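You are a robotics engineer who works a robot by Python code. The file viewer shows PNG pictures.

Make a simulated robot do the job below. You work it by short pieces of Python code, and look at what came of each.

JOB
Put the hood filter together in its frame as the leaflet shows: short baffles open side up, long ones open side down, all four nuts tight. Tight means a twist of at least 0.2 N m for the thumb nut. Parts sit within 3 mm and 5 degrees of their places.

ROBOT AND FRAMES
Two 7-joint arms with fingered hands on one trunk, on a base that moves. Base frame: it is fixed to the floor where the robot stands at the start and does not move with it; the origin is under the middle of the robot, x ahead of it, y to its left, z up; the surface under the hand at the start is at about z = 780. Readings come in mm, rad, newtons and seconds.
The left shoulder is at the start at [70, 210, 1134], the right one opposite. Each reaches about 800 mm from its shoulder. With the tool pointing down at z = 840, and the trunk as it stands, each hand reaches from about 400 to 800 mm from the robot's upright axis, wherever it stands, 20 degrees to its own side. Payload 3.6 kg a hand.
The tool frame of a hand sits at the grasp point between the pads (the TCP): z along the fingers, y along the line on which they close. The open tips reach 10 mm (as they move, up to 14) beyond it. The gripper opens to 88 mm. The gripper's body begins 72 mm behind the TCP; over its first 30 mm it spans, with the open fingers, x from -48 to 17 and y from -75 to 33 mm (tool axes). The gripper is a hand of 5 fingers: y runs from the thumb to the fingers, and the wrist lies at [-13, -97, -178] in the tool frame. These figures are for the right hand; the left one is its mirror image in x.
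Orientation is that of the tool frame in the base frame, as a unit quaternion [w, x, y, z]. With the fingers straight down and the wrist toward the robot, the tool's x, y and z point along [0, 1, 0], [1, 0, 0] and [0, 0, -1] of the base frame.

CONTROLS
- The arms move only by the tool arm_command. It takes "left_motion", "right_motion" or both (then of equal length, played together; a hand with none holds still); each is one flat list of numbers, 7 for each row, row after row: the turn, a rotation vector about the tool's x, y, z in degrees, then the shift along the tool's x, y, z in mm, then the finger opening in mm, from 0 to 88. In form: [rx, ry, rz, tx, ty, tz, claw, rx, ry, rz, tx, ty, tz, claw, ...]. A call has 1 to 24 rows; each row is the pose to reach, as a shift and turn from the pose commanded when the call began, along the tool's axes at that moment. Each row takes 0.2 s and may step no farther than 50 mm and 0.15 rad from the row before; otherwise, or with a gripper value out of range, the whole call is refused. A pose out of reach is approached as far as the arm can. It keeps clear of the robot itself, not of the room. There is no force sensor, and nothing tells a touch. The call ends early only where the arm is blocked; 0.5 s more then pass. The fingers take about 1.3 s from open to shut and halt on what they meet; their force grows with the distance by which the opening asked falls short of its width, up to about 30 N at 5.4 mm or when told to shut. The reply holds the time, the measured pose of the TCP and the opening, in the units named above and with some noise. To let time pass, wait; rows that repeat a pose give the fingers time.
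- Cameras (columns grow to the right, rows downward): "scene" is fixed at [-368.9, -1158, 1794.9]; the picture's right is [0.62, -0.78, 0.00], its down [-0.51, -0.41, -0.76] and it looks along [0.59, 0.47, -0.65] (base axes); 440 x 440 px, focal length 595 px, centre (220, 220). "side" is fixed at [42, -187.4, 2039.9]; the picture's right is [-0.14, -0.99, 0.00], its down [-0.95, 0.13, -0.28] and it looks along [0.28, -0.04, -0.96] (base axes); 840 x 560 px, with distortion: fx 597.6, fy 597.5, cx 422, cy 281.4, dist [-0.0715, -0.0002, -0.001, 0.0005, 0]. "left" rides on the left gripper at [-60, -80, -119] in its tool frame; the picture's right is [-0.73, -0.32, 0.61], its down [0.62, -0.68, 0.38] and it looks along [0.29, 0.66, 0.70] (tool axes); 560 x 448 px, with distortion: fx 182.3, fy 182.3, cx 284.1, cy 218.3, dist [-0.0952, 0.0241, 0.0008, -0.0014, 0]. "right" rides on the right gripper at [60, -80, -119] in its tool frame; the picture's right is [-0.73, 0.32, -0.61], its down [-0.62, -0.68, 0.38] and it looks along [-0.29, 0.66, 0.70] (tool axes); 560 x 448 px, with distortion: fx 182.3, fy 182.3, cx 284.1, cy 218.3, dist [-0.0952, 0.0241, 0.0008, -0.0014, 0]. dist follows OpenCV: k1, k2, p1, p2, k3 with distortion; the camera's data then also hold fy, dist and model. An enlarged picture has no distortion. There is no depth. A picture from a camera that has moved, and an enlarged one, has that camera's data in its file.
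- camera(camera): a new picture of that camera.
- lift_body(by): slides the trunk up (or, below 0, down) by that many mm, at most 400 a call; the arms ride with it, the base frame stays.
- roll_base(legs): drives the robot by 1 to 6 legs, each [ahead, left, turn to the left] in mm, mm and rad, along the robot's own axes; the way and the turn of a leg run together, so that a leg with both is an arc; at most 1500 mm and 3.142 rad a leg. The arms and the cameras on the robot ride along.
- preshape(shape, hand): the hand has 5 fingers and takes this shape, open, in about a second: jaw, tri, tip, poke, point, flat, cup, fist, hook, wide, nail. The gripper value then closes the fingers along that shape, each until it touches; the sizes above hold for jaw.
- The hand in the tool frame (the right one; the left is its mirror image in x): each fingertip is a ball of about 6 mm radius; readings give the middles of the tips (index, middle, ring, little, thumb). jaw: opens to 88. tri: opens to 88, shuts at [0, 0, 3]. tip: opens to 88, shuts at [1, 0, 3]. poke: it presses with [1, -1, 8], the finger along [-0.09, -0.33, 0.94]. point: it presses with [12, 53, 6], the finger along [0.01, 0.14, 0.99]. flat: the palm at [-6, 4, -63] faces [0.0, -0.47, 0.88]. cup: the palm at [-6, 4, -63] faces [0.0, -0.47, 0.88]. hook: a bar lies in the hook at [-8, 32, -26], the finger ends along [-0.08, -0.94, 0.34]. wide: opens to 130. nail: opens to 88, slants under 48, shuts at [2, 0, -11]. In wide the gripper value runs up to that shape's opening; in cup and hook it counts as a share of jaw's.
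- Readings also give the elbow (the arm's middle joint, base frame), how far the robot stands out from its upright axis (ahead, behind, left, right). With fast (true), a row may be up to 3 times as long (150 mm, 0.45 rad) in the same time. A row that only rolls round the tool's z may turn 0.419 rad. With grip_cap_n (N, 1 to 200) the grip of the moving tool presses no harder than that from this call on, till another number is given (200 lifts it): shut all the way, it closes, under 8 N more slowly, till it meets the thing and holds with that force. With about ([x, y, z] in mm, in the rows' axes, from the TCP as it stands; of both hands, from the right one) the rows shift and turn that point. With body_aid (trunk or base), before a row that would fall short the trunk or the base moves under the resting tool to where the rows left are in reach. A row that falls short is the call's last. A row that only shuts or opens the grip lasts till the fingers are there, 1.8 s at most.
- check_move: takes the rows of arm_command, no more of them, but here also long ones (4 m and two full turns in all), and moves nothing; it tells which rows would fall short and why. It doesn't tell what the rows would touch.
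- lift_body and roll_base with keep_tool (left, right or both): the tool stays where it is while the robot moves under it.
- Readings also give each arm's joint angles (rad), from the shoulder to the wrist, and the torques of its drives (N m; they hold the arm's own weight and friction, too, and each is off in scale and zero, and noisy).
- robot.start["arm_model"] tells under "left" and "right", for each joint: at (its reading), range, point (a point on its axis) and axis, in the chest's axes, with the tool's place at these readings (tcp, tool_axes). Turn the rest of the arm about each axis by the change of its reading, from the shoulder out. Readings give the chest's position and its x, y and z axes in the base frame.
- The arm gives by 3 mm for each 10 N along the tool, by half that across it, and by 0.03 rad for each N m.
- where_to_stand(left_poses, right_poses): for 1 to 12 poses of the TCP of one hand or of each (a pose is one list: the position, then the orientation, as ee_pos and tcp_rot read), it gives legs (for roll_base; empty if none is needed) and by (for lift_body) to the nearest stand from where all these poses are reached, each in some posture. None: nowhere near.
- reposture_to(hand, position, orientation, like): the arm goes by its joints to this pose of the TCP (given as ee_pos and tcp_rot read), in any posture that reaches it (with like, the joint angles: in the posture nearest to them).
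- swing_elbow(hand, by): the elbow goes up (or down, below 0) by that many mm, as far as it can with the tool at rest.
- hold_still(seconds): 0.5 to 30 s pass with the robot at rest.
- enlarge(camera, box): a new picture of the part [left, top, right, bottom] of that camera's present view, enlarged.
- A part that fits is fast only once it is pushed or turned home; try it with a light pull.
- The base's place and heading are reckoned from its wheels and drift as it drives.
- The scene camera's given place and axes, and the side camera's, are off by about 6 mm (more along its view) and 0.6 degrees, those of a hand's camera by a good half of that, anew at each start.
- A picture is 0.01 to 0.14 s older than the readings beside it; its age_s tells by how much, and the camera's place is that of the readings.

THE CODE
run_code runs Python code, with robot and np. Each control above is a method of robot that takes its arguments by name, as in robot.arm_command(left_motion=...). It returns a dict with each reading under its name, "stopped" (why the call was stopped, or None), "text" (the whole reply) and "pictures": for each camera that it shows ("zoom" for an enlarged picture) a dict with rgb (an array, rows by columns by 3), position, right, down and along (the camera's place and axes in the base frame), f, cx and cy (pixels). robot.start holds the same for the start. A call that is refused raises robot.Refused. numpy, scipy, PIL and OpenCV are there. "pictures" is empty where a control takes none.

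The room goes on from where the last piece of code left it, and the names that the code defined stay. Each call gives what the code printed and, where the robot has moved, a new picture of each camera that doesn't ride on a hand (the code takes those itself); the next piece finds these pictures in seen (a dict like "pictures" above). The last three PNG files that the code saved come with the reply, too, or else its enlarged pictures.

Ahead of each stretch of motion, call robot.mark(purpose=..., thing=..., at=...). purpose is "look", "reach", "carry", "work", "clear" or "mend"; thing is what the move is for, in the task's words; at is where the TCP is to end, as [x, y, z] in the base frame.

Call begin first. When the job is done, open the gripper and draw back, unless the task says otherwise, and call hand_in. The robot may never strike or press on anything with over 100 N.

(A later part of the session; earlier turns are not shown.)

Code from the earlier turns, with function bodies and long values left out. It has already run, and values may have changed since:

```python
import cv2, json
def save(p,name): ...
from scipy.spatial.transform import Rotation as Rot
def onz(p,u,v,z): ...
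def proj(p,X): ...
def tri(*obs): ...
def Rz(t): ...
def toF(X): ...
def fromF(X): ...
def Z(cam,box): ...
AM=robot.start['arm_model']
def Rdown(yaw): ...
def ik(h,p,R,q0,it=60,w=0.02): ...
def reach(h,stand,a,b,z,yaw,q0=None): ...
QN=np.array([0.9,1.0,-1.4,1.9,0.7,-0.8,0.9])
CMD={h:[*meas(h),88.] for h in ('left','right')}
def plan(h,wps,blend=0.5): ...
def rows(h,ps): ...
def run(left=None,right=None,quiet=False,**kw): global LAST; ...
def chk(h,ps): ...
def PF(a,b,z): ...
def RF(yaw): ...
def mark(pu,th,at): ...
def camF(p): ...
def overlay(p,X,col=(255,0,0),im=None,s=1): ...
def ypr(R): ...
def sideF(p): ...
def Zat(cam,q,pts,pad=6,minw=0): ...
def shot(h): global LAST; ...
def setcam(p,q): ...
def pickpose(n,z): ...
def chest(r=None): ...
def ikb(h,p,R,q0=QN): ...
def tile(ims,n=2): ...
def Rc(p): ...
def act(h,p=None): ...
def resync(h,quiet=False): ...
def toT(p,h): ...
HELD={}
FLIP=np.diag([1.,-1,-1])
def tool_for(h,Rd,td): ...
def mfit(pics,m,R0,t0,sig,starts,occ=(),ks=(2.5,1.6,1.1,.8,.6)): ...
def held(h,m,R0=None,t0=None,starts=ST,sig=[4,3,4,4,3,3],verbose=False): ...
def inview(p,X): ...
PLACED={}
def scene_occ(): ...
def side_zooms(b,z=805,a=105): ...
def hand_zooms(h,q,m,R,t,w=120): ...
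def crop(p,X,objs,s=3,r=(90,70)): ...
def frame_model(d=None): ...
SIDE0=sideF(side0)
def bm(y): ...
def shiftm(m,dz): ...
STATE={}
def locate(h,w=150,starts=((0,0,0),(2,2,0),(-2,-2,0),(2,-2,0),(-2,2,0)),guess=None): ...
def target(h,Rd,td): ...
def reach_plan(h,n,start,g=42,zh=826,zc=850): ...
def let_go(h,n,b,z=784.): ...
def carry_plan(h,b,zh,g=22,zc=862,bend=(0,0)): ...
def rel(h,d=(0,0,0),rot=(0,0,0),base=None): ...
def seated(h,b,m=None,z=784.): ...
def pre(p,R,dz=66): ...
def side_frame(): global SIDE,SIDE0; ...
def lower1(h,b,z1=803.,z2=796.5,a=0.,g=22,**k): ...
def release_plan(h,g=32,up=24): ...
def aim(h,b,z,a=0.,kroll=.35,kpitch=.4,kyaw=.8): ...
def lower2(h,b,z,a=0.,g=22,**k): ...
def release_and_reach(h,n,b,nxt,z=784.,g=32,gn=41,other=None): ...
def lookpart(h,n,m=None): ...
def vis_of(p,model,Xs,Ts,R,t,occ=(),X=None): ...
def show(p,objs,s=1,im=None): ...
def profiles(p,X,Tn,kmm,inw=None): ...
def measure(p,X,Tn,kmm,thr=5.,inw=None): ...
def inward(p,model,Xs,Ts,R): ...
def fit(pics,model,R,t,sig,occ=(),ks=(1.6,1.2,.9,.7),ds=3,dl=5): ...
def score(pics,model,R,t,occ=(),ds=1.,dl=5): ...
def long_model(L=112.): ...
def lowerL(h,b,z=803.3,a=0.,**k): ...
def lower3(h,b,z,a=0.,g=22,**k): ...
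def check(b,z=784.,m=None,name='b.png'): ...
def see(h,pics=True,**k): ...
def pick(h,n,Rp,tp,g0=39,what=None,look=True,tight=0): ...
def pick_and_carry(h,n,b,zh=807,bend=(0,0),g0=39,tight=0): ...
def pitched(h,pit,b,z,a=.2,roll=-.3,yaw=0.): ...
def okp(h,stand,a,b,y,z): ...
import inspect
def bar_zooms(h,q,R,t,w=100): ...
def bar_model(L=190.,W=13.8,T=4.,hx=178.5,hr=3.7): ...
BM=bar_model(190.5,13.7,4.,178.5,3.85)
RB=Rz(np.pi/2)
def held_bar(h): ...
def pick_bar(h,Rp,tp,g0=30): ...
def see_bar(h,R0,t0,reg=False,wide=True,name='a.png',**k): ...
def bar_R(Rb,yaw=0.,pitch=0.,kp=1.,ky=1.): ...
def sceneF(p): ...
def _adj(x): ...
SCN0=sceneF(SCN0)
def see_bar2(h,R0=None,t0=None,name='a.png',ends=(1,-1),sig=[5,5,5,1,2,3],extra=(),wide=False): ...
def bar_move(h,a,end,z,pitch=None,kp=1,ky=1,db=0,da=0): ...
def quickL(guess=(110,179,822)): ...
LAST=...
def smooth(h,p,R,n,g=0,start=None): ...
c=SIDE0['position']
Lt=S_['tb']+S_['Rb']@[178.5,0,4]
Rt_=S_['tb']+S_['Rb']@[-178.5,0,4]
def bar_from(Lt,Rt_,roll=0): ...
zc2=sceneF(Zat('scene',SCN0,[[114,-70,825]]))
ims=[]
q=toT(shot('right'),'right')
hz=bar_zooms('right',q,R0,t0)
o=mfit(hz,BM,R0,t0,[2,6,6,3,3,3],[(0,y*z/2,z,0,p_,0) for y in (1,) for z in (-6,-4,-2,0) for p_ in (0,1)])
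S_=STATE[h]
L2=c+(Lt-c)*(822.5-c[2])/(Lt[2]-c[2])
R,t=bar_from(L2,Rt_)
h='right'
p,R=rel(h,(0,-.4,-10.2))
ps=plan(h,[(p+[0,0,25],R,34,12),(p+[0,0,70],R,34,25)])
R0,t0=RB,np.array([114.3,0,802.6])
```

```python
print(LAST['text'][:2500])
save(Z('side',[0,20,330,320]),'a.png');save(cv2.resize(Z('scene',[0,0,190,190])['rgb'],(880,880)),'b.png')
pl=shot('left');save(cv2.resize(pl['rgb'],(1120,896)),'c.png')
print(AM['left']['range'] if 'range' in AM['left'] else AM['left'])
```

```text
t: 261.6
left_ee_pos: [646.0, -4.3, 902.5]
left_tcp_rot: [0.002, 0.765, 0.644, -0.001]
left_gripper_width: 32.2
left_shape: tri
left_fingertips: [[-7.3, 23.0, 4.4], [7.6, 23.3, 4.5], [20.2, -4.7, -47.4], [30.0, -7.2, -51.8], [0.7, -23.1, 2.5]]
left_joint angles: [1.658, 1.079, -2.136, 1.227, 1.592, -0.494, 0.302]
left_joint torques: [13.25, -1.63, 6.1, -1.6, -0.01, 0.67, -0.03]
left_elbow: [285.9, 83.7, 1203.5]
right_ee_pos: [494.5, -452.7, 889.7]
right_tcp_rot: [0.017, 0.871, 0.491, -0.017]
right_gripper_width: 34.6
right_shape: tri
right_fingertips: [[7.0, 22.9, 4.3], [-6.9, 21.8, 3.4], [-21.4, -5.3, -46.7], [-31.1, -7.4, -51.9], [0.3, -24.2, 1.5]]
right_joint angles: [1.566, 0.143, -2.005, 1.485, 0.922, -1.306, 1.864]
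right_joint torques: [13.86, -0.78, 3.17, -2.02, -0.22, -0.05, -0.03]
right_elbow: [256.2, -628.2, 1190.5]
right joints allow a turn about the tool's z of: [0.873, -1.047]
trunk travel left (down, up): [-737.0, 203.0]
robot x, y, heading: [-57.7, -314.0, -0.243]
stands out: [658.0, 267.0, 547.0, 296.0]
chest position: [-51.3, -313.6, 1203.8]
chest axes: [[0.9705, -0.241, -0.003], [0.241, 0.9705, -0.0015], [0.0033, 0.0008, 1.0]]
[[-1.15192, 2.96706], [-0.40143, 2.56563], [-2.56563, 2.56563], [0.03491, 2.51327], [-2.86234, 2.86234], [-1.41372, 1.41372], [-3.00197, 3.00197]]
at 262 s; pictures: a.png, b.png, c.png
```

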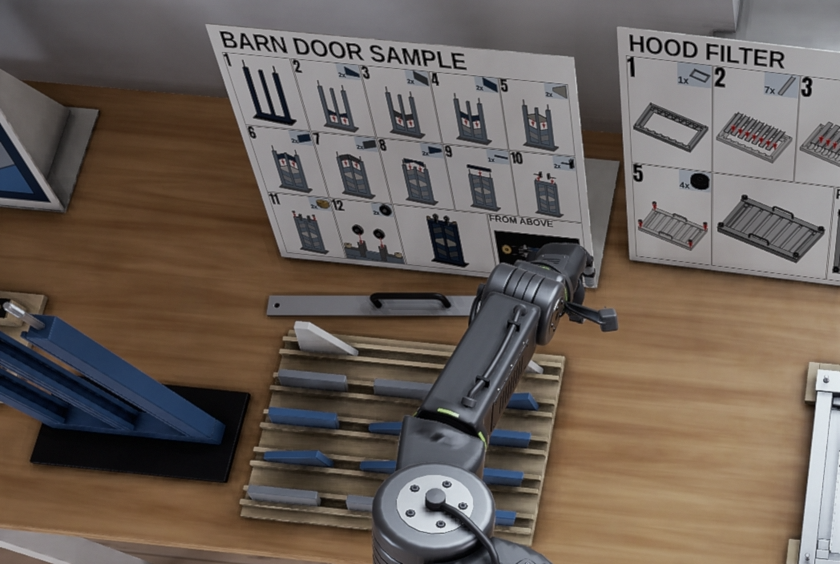

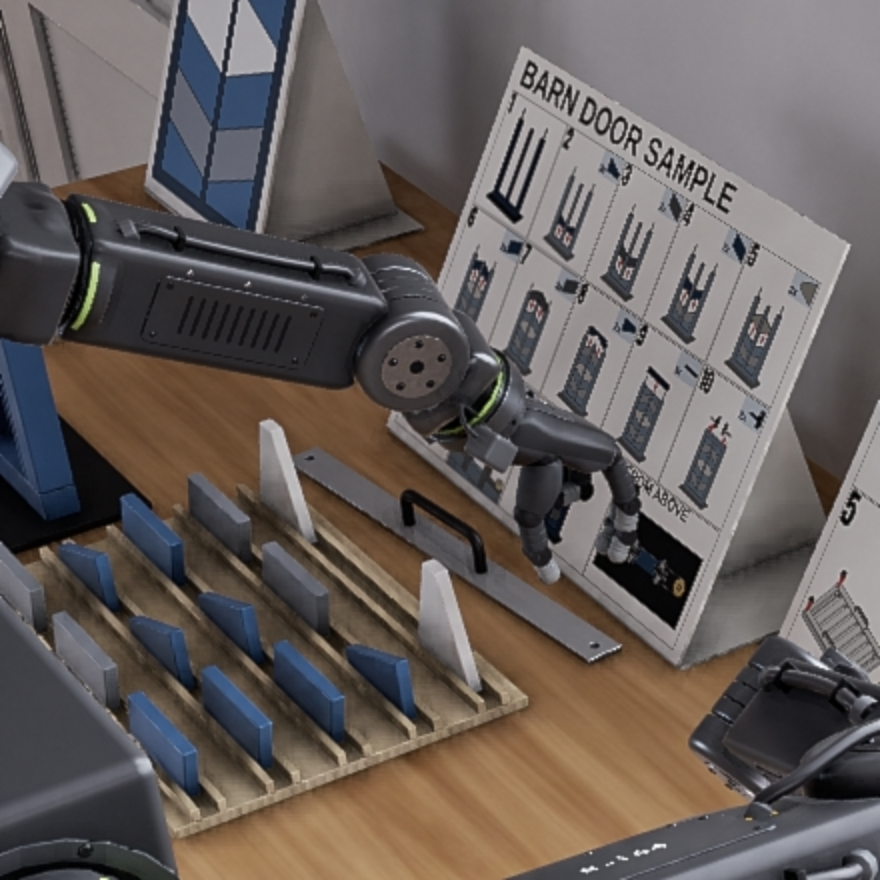

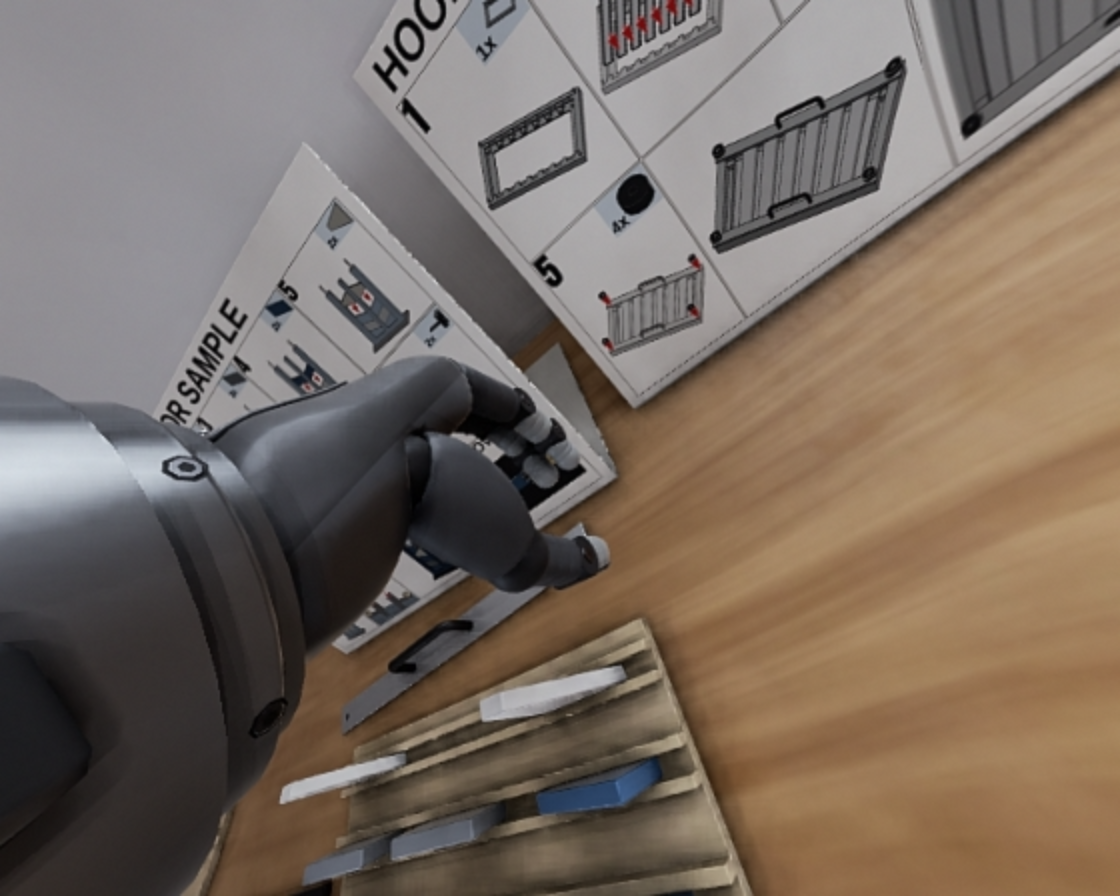

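```python
import time
t0=time.time()
print('place bar2, left hand yaw 17.4')
for hd in (0,15,30):
  for cz in (1150,1200,1260):
    for sa in (-460,-500,-550):
        print(hd,cz,sa,np.array([min(okp('left',(sa,sb,hd,cz),-118,0,17.4,z) for z in (819,865)) for sb in (-300,-200,-100,0)]))
  if time.time()-t0>40: break
print(time.time()-t0)
```

```text
place bar2, left hand yaw 17.4
0 1150 -460 [-0.56 -0.77  0.    0.07]
0 1150 -500 [0.05 0.01 0.04 0.1 ]
0 1150 -550 [0.21 0.09 0.09 0.13]
0 1200 -460 [ 0.03 -0.14  0.    0.05]
0 1200 -500 [0.14 0.01 0.04 0.07]
0 1200 -550 [0.26 0.1  0.07 0.11]
0 1260 -460 [0.18 0.14 0.12 0.08]
0 1260 -500 [0.28 0.03 0.09 0.06]
0 1260 -550 [0.32 0.12 0.07 0.1 ]
15 1150 -460 [0.09 0.06 0.09 0.08]
15 1150 -500 [0.21 0.12 0.13 0.12]
15 1150 -550 [0.26 0.18 0.17 0.15]
15 1200 -460 [0.18 0.04 0.09 0.05]
15 1200 -500 [0.23 0.11 0.1  0.09]
15 1200 -550 [0.28 0.18 0.15 0.13]
15 1260 -460 [0.25 0.05 0.12 0.07]
15 1260 -500 [0.28 0.12 0.09 0.08]
15 1260 -550 [0.33 0.19 0.15 0.12]
30 1150 -460 [0.25 0.16 0.15 0.  ]
30 1150 -500 [0.28 0.21 0.18 0.03]
30 1150 -550 [0.32 0.26 0.21 0.04]
30 1200 -460 [0.25 0.14 0.11 0.  ]
30 1200 -500 [0.29 0.2  0.15 0.03]
30 1200 -550 [0.34 0.26 0.2  0.04]
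30 1260 -460 [0.29 0.14 0.11 0.05]
30 1260 -500 [0.32 0.2  0.15 0.05]
30 1260 -550 [0.37 0.26 0.2  0.07]
34.03051829338074
at 262 s; pictures: none, as the robot has not moved
```

```python
def yawrange(h,stand,a,b,z=818,y0=None,mg0=.02):
    sgn=1 if h=='right' else -1;y0=70*sgn if y0 is None else y0;best=None
    for q0 in (QN,np.array([0.9,.8,-1.4,1.9,1.3,-.8,-.5])):
        q,e,mg,el=reach(h,stand,a,b,z,y0,q0)
        if e<.5 and mg>mg0: best=q;break
    if best is None: return None
    out=[];sa,sb,st,sz=stand;R=Rz(np.radians(st));p=R.T@np.array([a-sa,b-sb,z-sz])
    for d in (-10,10):
        q=best;y=y0
        while abs(y-y0)<200:
            q2,e,mg,el=ik(h,p,R.T@Rdown(np.radians(y+d)),q,it=22)
            if e>.5 or mg<mg0 or np.abs(q2-q).max()>.7: break
            q=q2;y+=d
        out.append(y)
    return out
t0=time.time()
for sa in (-460,-500,-540):
    for cz in (1080,1140,1200,1260):
        st=(sa,0,0,cz);print(sa,cz,'far',yawrange('right',st,114,-178),'near',yawrange('right',st,-114,-178),'n1,n2,n3',np.array([okp('left',st,189,100,-30,786),okp('left',st,214,48,-30,786),okp('right',st,209,-146,30,786)]),'bar',round(min(okp('left',st,-118,0,17.4,z) for z in (819,865)),2))
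print(time.time()-t0)
```

```text
-460 1080 far [-80, 110] near [50, 260] n1,n2,n3 [0.55 0.55 0.57] bar 0.15
-460 1140 far [-80, 110] near [30, 270] n1,n2,n3 [0.63 0.63 0.65] bar 0.08
-460 1200 far [-90, 110] near [0, 270] n1,n2,n3 [0.74 0.5  0.75] bar 0.05
-460 1260 far [-90, 100] near [-60, 270] n1,n2,n3 [ 0.59 -0.4  -0.01] bar 0.08
-500 1080 far [-80, 100] near [20, 180] n1,n2,n3 [0.56 0.49 0.57] bar 0.17
-500 1140 far [-80, 100] near [-10, 250] n1,n2,n3 [ 0.66 -0.06  0.53] bar 0.11
-500 1200 far [-80, 90] near [-10, 250] n1,n2,n3 [ 0.43 -0.58 -0.28] bar 0.07
-500 1260 far [-80, 70] near [-10, 250] n1,n2,n3 [-0.63 -1.26 -1.01] bar 0.06
-540 1080 far [-70, 80] near [-80, 160] n1,n2,n3 [ 0.37 -0.48 -0.25] bar 0.18
-540 1140 far [-70, 70] near [-70, 180] n1,n2,n3 [-0.25 -0.83 -0.57] bar 0.13
-540 1200 far None near [-40, 200] n1,n2,n3 [-0.76 -1.38 -1.1 ] bar 0.1
-540 1260 far None near [-40, 230] n1,n2,n3 [-1.49 -2.03 -1.82] bar 0.09
24.206323385238647
at 262 s; pictures: none, as the robot has not moved
```

```python
za=sideF(Z('side',[0,20,330,320]));zb=sceneF(Z('scene',[0,0,190,190]));print(za['rgb'].shape)
print('elbow',toF(np.array(LAST['left_elbow'])),toF(np.array(LAST['chest position'])))
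b0=onz(za,222,440,790);print('blue base',b0,[(z,onz(za,50,318,z).round()) for z in (1000,1100,1200)])
print('white L top',tri((za,300,323),(zb,268/2,422/2)))
print('white R top',onz(zb,430/2,562/2,860),'white R toe',onz(zb,477/2,690/2,795))
print('grey row2 top',tri((za,376,380),(zb,267/2,545/2)))
print('leaflet bottom',onz(za,283,258,781),onz(za,590,291,781),'tray far edge',onz(za,290,330,792),onz(za,563,357,792))
print('bar2 holes', onz(za,277,305,785),onz(zb,308/2,458/2,785),onz(zb,594/2,645/2,785),'posts',onz(za,378,305,785),onz(za,448,306,785),onz(zb,409/2,520/2,785),onz(zb,480/2,568/2,785))
for st in ((-461,200,0,1200),(-461,240,0,1200),(-461,280,0,1200),(-461,240,0,1120),(-475,240,0,1120)):
    print(st,[(lambda o:(round(o[1],1),round(o[2],2),(o[3]+[st[0],st[1],st[3]]).round()))(reach('left',st,166,722,z,21.4,np.array(LAST['left_joint angles']))) for z in (798,900)])
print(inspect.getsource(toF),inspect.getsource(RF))
```

```text
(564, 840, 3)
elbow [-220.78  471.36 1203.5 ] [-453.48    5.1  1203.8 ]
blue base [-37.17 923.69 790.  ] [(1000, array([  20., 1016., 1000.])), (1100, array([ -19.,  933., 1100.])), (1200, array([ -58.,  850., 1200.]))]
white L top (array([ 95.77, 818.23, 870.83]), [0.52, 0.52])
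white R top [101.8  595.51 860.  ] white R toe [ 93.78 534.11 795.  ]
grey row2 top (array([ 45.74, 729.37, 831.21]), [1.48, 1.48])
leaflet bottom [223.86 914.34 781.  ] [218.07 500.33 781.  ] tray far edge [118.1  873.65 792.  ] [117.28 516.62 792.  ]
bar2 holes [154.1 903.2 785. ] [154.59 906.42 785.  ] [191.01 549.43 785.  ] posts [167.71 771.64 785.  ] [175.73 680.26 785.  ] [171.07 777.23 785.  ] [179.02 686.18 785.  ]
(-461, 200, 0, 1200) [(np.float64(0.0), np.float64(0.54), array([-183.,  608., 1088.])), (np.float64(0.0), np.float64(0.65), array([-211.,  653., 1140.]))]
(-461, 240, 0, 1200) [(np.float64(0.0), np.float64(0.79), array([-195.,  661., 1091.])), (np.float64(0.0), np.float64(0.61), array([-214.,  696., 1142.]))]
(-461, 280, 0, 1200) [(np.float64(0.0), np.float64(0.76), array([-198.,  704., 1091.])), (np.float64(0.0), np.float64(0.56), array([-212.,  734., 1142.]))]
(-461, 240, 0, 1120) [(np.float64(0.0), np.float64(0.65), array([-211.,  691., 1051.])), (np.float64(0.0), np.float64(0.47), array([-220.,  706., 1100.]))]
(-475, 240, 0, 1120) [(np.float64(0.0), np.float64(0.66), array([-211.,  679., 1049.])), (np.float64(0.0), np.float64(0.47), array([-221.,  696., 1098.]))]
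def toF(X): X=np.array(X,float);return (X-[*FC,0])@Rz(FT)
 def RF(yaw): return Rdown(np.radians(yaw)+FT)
at 262 s; pictures: 1554_zoom.png, 1555_zoom.png
```

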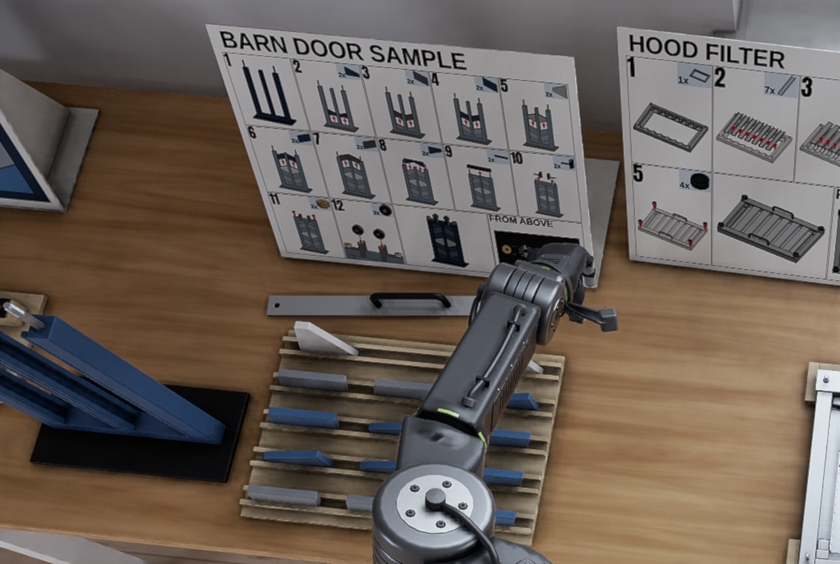

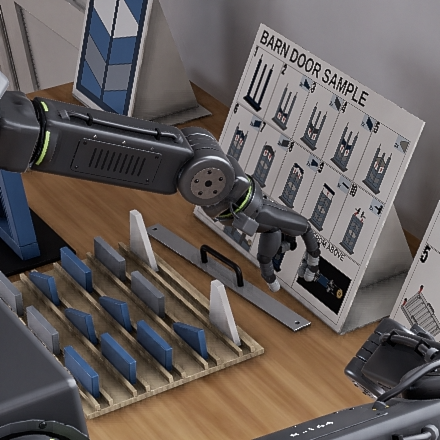

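```python
mark('reach','handle bar',PF(168,726,798))
r=robot.roll_base(legs=[[0,220,0]]);LAST=r;print(r['stopped'],r['robot x, y, heading'],toF(np.array([*r['robot x, y, heading'][:2],0])))
resync('left');resync('right')
h='left';p=PF(167.5,725,852);R=RF(21.5)
ps=plan(h,[(PF(166,722,880),RF(18),36,22),(p,R,36,14)]);r=chk(h,ps+[(PF(167.5,725,797),R,36)]);assert 'every row' in r['text']
run(left=ps);resync(h)
q=camF(shot(h));t0=np.array([172,726,780.5]);R0=Rz(np.radians(95.8));zs=bar_zooms(h,q,R0,t0)
o=mfit(zs,BM,R0,t0,[6,6,4,.2,.2,2],[(a,b,0,0,0,0) for a in (-6,-3,0,3) for b in (-4,0,4)],ks=(4,2.5,1.3,.9,.7))
for sc,Rp,tp,inf in o[:4][::-1]: print(sc,tp,ypr(Rp),inf['n'],inf['med'])
save(cv2.resize(show(q,[(BM,Rp,tp)],s=2),(1120,896)),'a.png');save(tile([show(z,[(BM,Rp,tp)]) for z in zs],3),'b.png')
```

```text
None [-3.5, -101.9, -0.237] [-457.55  222.09    0.  ]
left actual F [148.19 695.77 903.04] off [ -0.71 223.98  -1.74] [-0.18  0.03  0.02]
right actual F [109.75 223.82 888.76] off [ -0.44 222.82  -0.7 ] [-0.14  0.12  0.19]
left 5 every row is in reach
left fingertips at the last pose, as now bent (base frame): [[746.0, 230.0, 794.0], [744.0, 244.0, 794.0], [714.0, 254.0, 845.0], [711.0, 262.0, 850.0], [699.0, 230.0, 795.0]]
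left t 265.9 F [168.29 721.07 854.7 ] err [-0.17 -4.    2.7 ] [ 0.1  -0.24 -0.16] w 34.0 q [ 1.52  0.92 -2.18  1.    1.42 -0.45  0.76]
left actual F [166.91 720.29 853.08] off [-0.59 -4.71  1.08] [ 0.11 -0.23 -0.09]
0.8014863055685292 [171.34 725.26 781.54] [95.86 -0.08  0.01] 143 0.1
0.8015019789985989 [171.33 725.28 781.56] [95.85 -0.07  0.01] 143 0.1
0.8020206948985225 [171.33 725.28 781.56] [95.85 -0.07  0.01] 143 0.1
0.8023231340491254 [171.34 725.25 781.55] [95.86 -0.08  0.01] 143 0.1
at 266 s; pictures: scene, side, a.png, b.png
```

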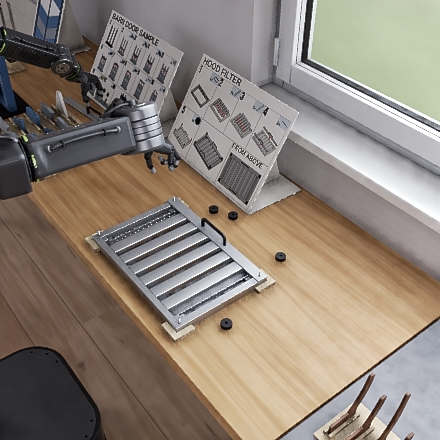

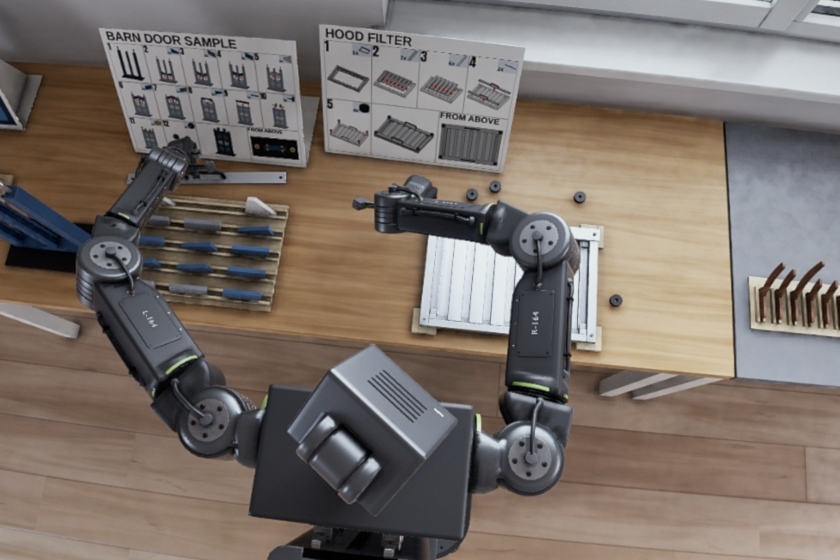

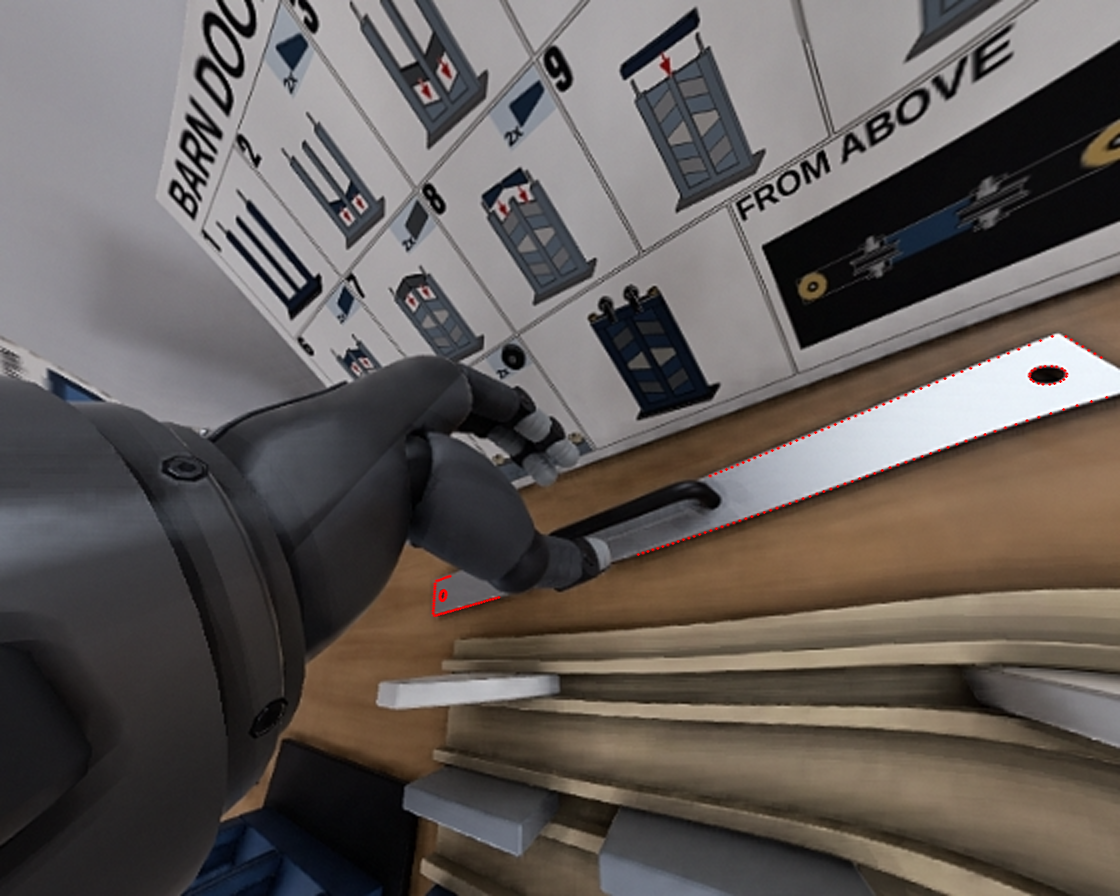

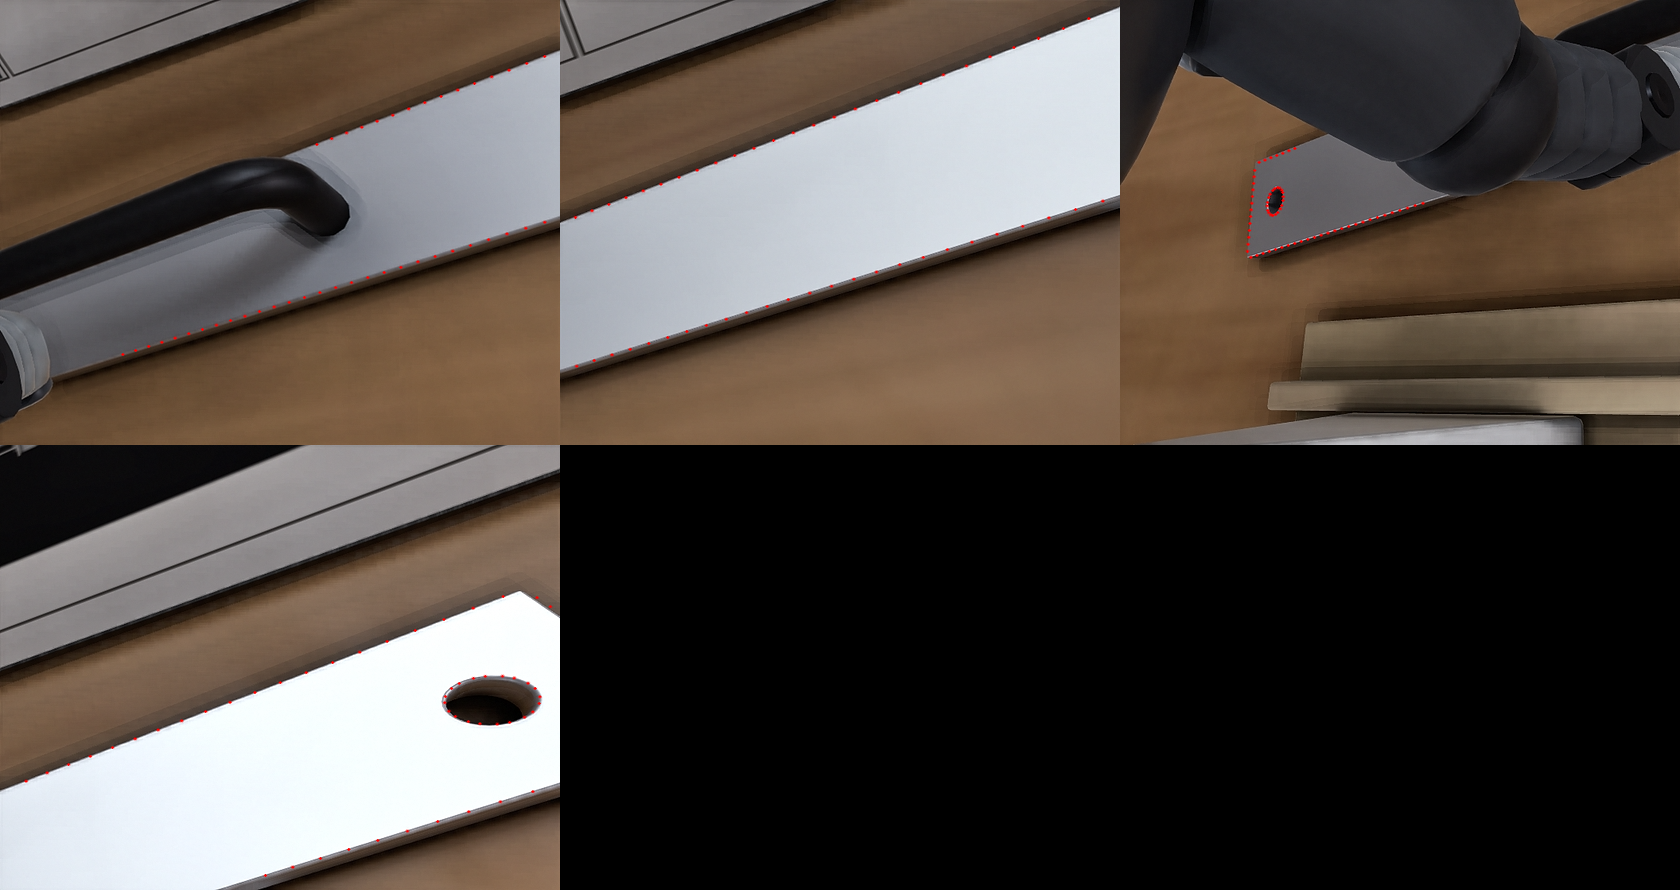

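```python
h='left';Rt=RF(ypr(Rp)[0]-90+16.6);p=fromF(tp)-Rt@np.array([0,4.8,18.]);print(toF(p))
mark('reach','handle bar',p)
ps=plan(h,[(p+[0,0,30],Rt,36,14),(p+[0,0,6],Rt,34,14),(p,Rt,30,6)],blend=.3)
run(left=ps+[(p,Rt,0)],grip_cap_n=14);print(LAST['left_fingertips'],LAST['left_joint torques'])
def held_bar2(h,R0,t0,starts=None):
    q=toT(shot(h),h);hz=bar_zooms(h,q,R0,t0)
    o=mfit(hz,BM,R0,t0,[2,6,4,3,3,3],starts or [(0,y,z,0,0,w) for y in (-3,0,3) for z in (-2,1) for w in (-2,0,2)],ks=(3.5,2.2,1.5,1.1,.8,.6))
    for sc,R,t,inf in o[:3]: print('in hand %.3f'%sc,t,np.degrees(Rot.from_matrix(R@FLIP.T).as_rotvec()),inf['n'],inf['med'])
    sc,R,t,inf=o[0];save(cv2.resize(show(q,[(BM,R,t)],s=2),(1120,896)),'a.png');return R,t
R,t=held_bar2(h,Rot.from_rotvec(np.radians([0,0,17])).as_matrix()@FLIP,np.array([0,4.8,17.5]));HELD[h]=(R,t,BM)
save(Z('side',[110,130,320,230]),'b.png')
```

```text
[166.9  723.41 799.55]
left t 269.7 F [167.69 723.5  799.7 ] err [ 0.79 -0.1   0.15] [-0.16 -0.01 -0.06] w 0.0 q [ 1.34  0.83 -2.12  0.81  1.52 -0.37  0.67]
[[-9.5, 0.3, 2.2], [8.4, -3.5, 1.3], [21.6, -4.8, -53.3], [29.6, -6.4, -58.0], [0.1, -1.3, 0.9]] [16.92, 3.27, 4.84, -2.57, -0.07, 0.6, -0.05]
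numpy/_core/fromnumeric.py:3860: RuntimeWarning: Mean of empty slice.
  return _methods._mean(a, axis=axis, dtype=dtype,
numpy/_core/_methods.py:144: RuntimeWarning: invalid value encountered in scalar divide
  ret = ret.dtype.type(ret / rcount)
in hand 0.834 [ 0.5   1.53 15.5 ] [-0.15  1.48 17.8 ] 55 0.04
in hand 0.832 [ 0.47  1.58 15.62] [-0.08  1.39 17.85] 55 0.03
in hand 0.820 [ 0.37  1.75 15.91] [ 0.11  1.09 18.04] 55 0.03
at 270 s; pictures: scene, side, a.png, b.png
```

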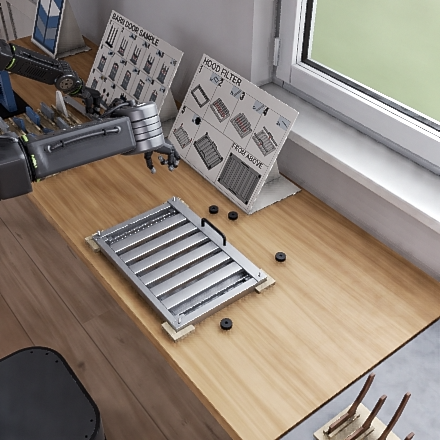

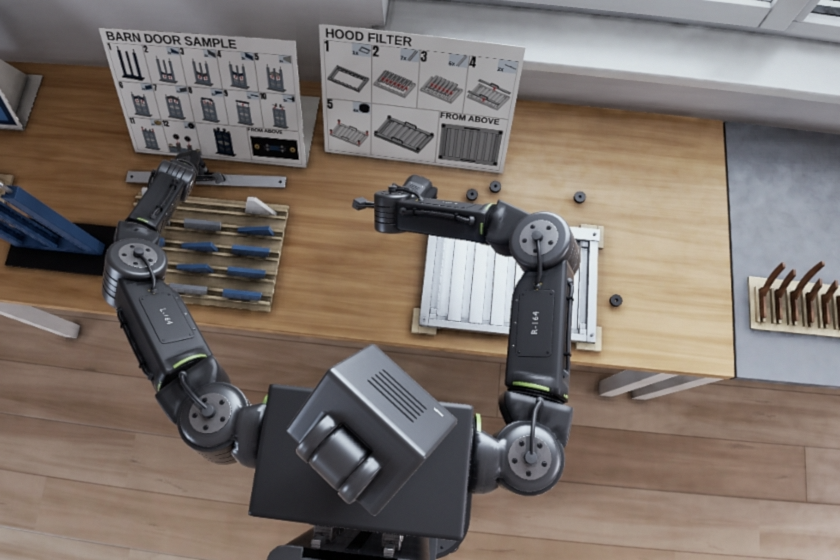

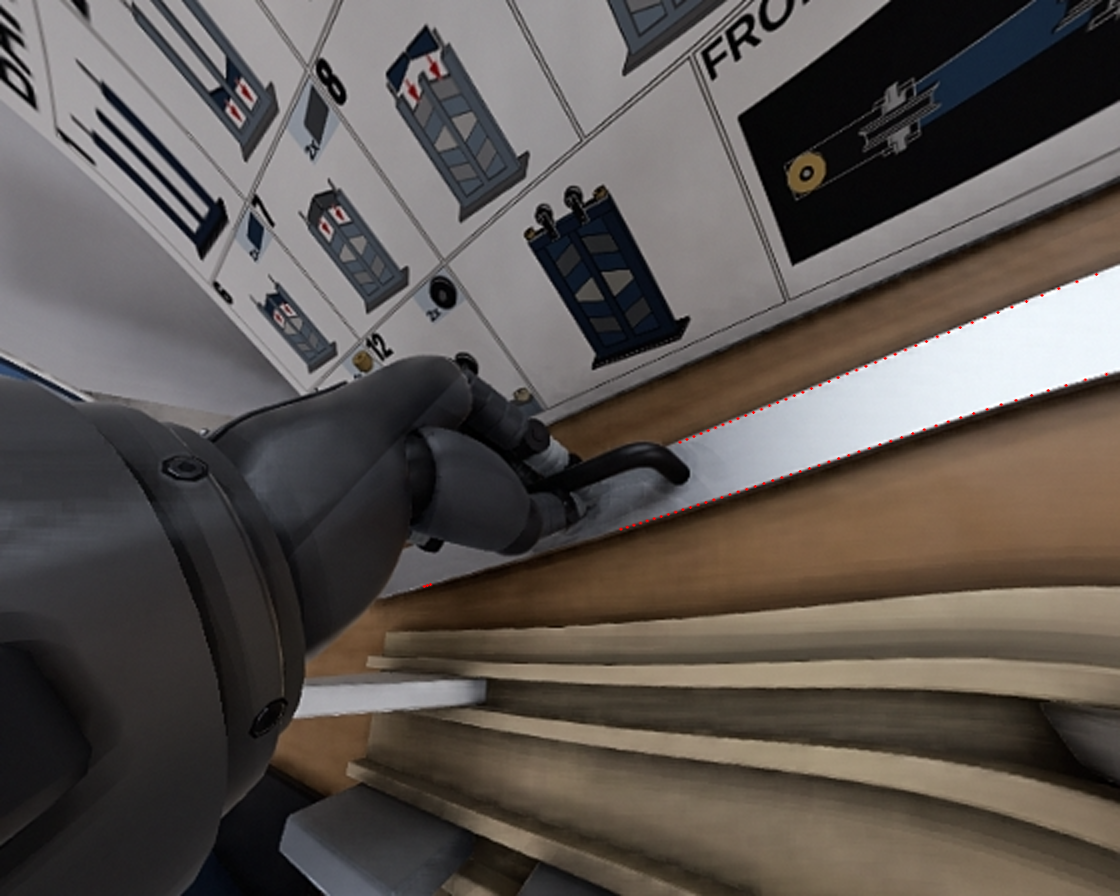

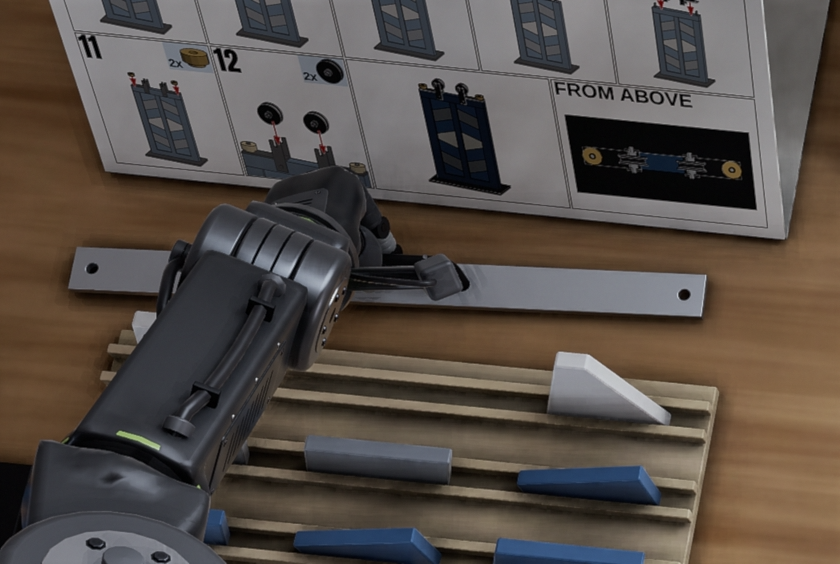

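```python
h='left';p0,R0,_=CMD[h];mark('carry','handle bar',PF(-117,0,819))
ps=plan(h,[(p0+[0,0,8],R0,0,4),(p0+[0,0,30],R0,0,12),(p0+[0,0,120],R0,0,24),(p0+[0,0,135],R0,0,10)],blend=.7)
r=chk(h,ps);assert 'every row' in r['text']
run(left=ps);print(LAST['left_fingertips'],LAST['left_joint torques'])
R,t=held_bar2(h,*HELD[h][:2]);HELD[h]=(R,t,BM)
save(cv2.resize(Z('scene',[0,0,190,190])['rgb'],(880,880)),'b.png')
```

```text
left 10 every row is in reach
left fingertips at the last pose, as now bent (base frame): [[725.0, 228.0, 932.0], [718.0, 245.0, 934.0], [715.0, 256.0, 988.0], [713.0, 265.0, 993.0], [722.0, 236.0, 934.0]]
left t 272.9 F [167.54 723.26 934.8 ] err [ 0.59 -0.3   0.25] [-0.16 -0.01 -0.06] w 0.0 q [ 1.67  1.03 -2.07  1.14  1.36 -0.67  0.71]
[[-6.6, 1.2, 3.5], [7.4, -4.6, 0.0], [20.8, -4.0, -54.9], [30.7, -3.8, -60.6], [-1.9, -3.2, 2.7]] [15.14, -1.93, 6.67, -1.74, -0.24, 0.73, -0.01]
in hand 0.803 [ 0.34  0.81 12.45] [-0.91  0.87 13.82] 66 0.06
in hand 0.485 [-1.54  0.64 12.82] [-1.07 -4.59 17.1 ] 45 0.09
in hand 0.470 [-2.27  1.65 14.87] [-1.82 -6.67 18.17] 47 0.08
at 273 s; pictures: scene, side, a.png, b.png
```

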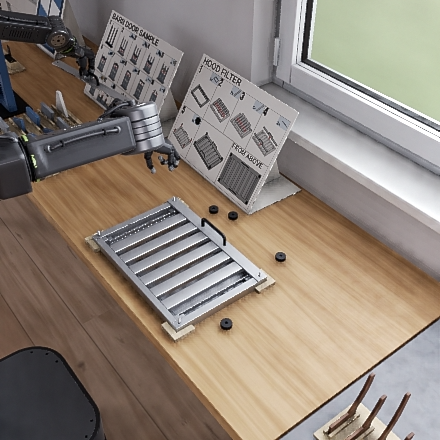

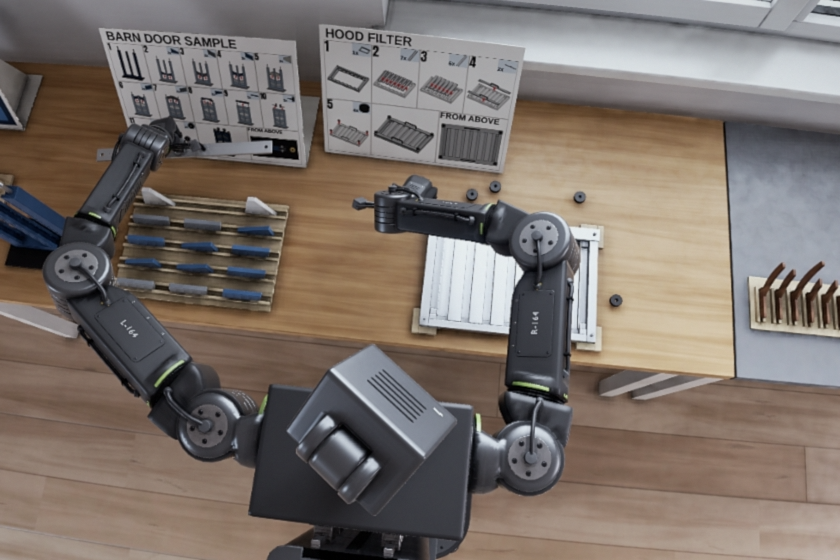

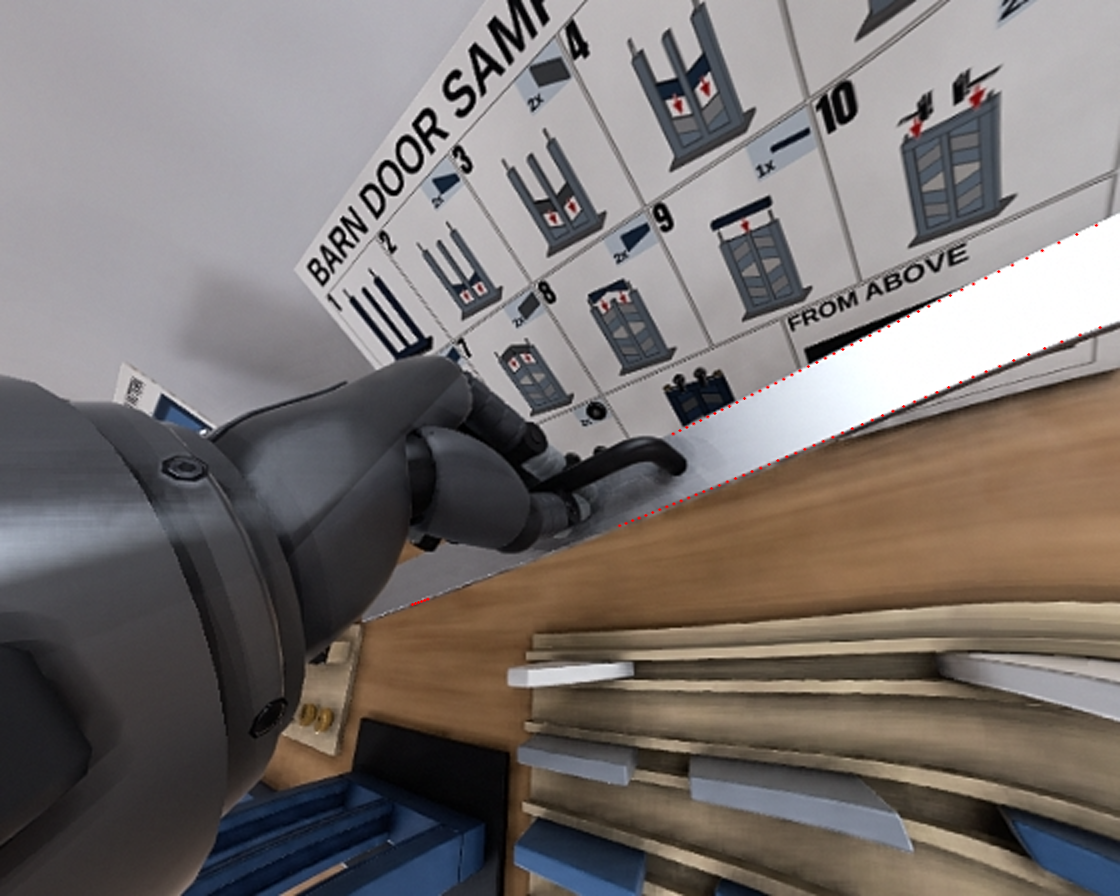

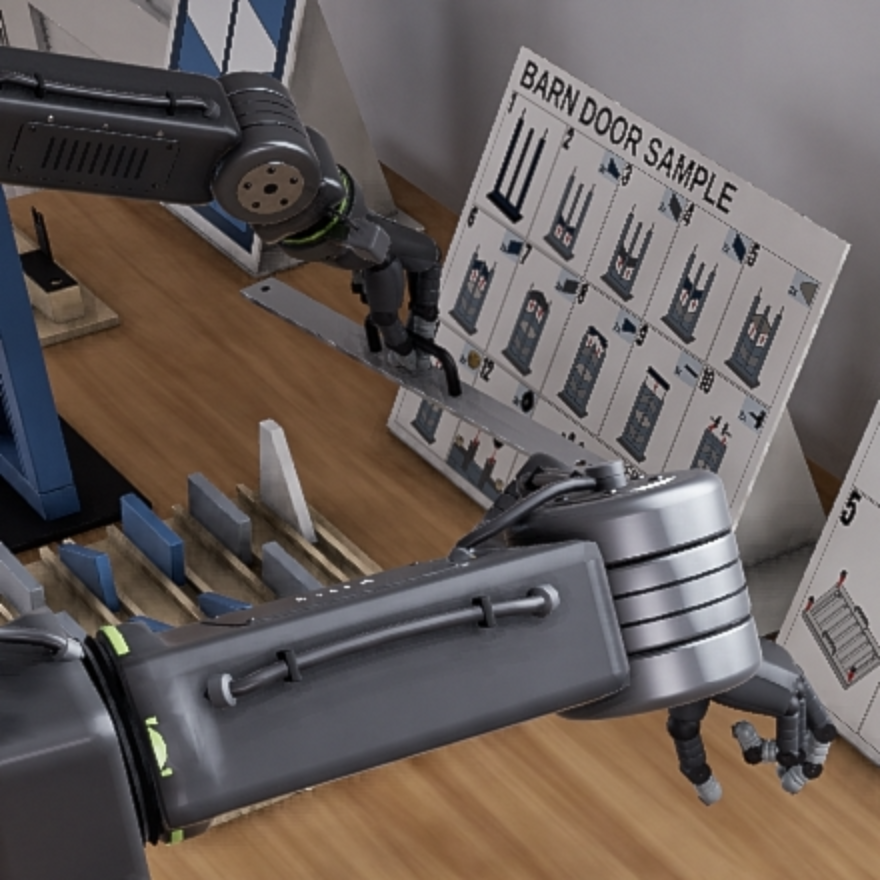

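```python
r=robot.roll_base(legs=[[-30,-222,0]]);LAST=r;print(r['stopped'],r['robot x, y, heading'],toF(np.array([*r['robot x, y, heading'][:2],0])),r['chest position'],r['left_fingertips'])
resync('left');resync('right')
R,t=held_bar2('left',*HELD['left'][:2],starts=[(0,y,z,0,0,w) for y in (0,2) for z in (0,3) for w in (-4,-2,0,2)]);HELD['left']=(R,t,BM)
pL=PF(-116.5,-.5,935);RL=RF(15.5)
psL=smooth('left',pL,RL,24)
pR=PF(-26,-236,940);RR=RF(90);psR=plan('right',[(CMD['right'][0]*.7+pR*.3+[0,0,15],RF(15),36,30),(pR,RR,40,30)])
chk('left',psL);chk('right',psR)
r=robot.check_move(left_motion=rows('left',psL),right_motion=rows('right',psR+[psR[-1]]*(24-len(psR))));print(r['text'][:600])
print(max(np.linalg.norm(a[0]-b[0]) for a,b in zip(psL[1:],psL[:-1])))
```

```text
None [-88.5, -309.8, -0.245] [-490.51   -0.09    0.  ] [-81.6, -310.5, 1205.2] [[-6.6, 1.2, 3.5], [8.4, -6.9, -0.7], [20.8, -4.0, -54.9], [30.7, -3.8, -60.6], [-1.9, -3.2, 2.7]]
left actual F [138.38 500.6  935.26] off [ -28.53 -222.82    0.72] [-0.04  0.09 -0.  ]
right actual F [ 80.78  -2.04 889.57] off [ -28.97 -225.85    0.81] [ 0.14 -0.12 -0.07]
in hand 0.860 [ 0.27  1.49 13.58] [-2.    0.74 13.95] 59 0.06
in hand 0.860 [ 0.23  1.43 13.49] [-1.91  0.73 13.97] 59 0.05
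in hand 0.860 [ 0.22  1.45 13.62] [-1.87  0.66 13.99] 60 0.06
left 24 every row is in reach
left fingertips at the last pose, as now bent (base frame): [[276.0, -407.0, 930.0], [269.0, -392.0, 933.0], [270.0, -379.0, 988.0], [270.0, -369.0, 993.0], [272.0, -401.0, 931.0]]
right 14 every row is in reach
right fingertips at the last pose, as now bent (base frame): [[304.0, -625.0, 936.0], [318.0, -629.0, 937.0], [325.0, -660.0, 986.0], [334.0, -663.0, 992.0], [300.0, -672.0, 938.0]]
every row is in reach
left fingertips at the last pose, as now bent (base frame): [[276.0, -407.0, 930.0], [269.0, -392.0, 933.0], [270.0, -379.0, 988.0], [270.0, -369.0, 993.0], [272.0, -401.0, 931.0]]
right fingertips at the last pose, as now bent (base frame): [[304.0, -625.0, 936.0], [318.0, -629.0, 937.0], [325.0, -660.0, 986.0], [334.0, -663.0, 992.0], [300.0, -672.0, 938.0]]
46.58261816270828
at 275 s; pictures: scene, side, a.png
```

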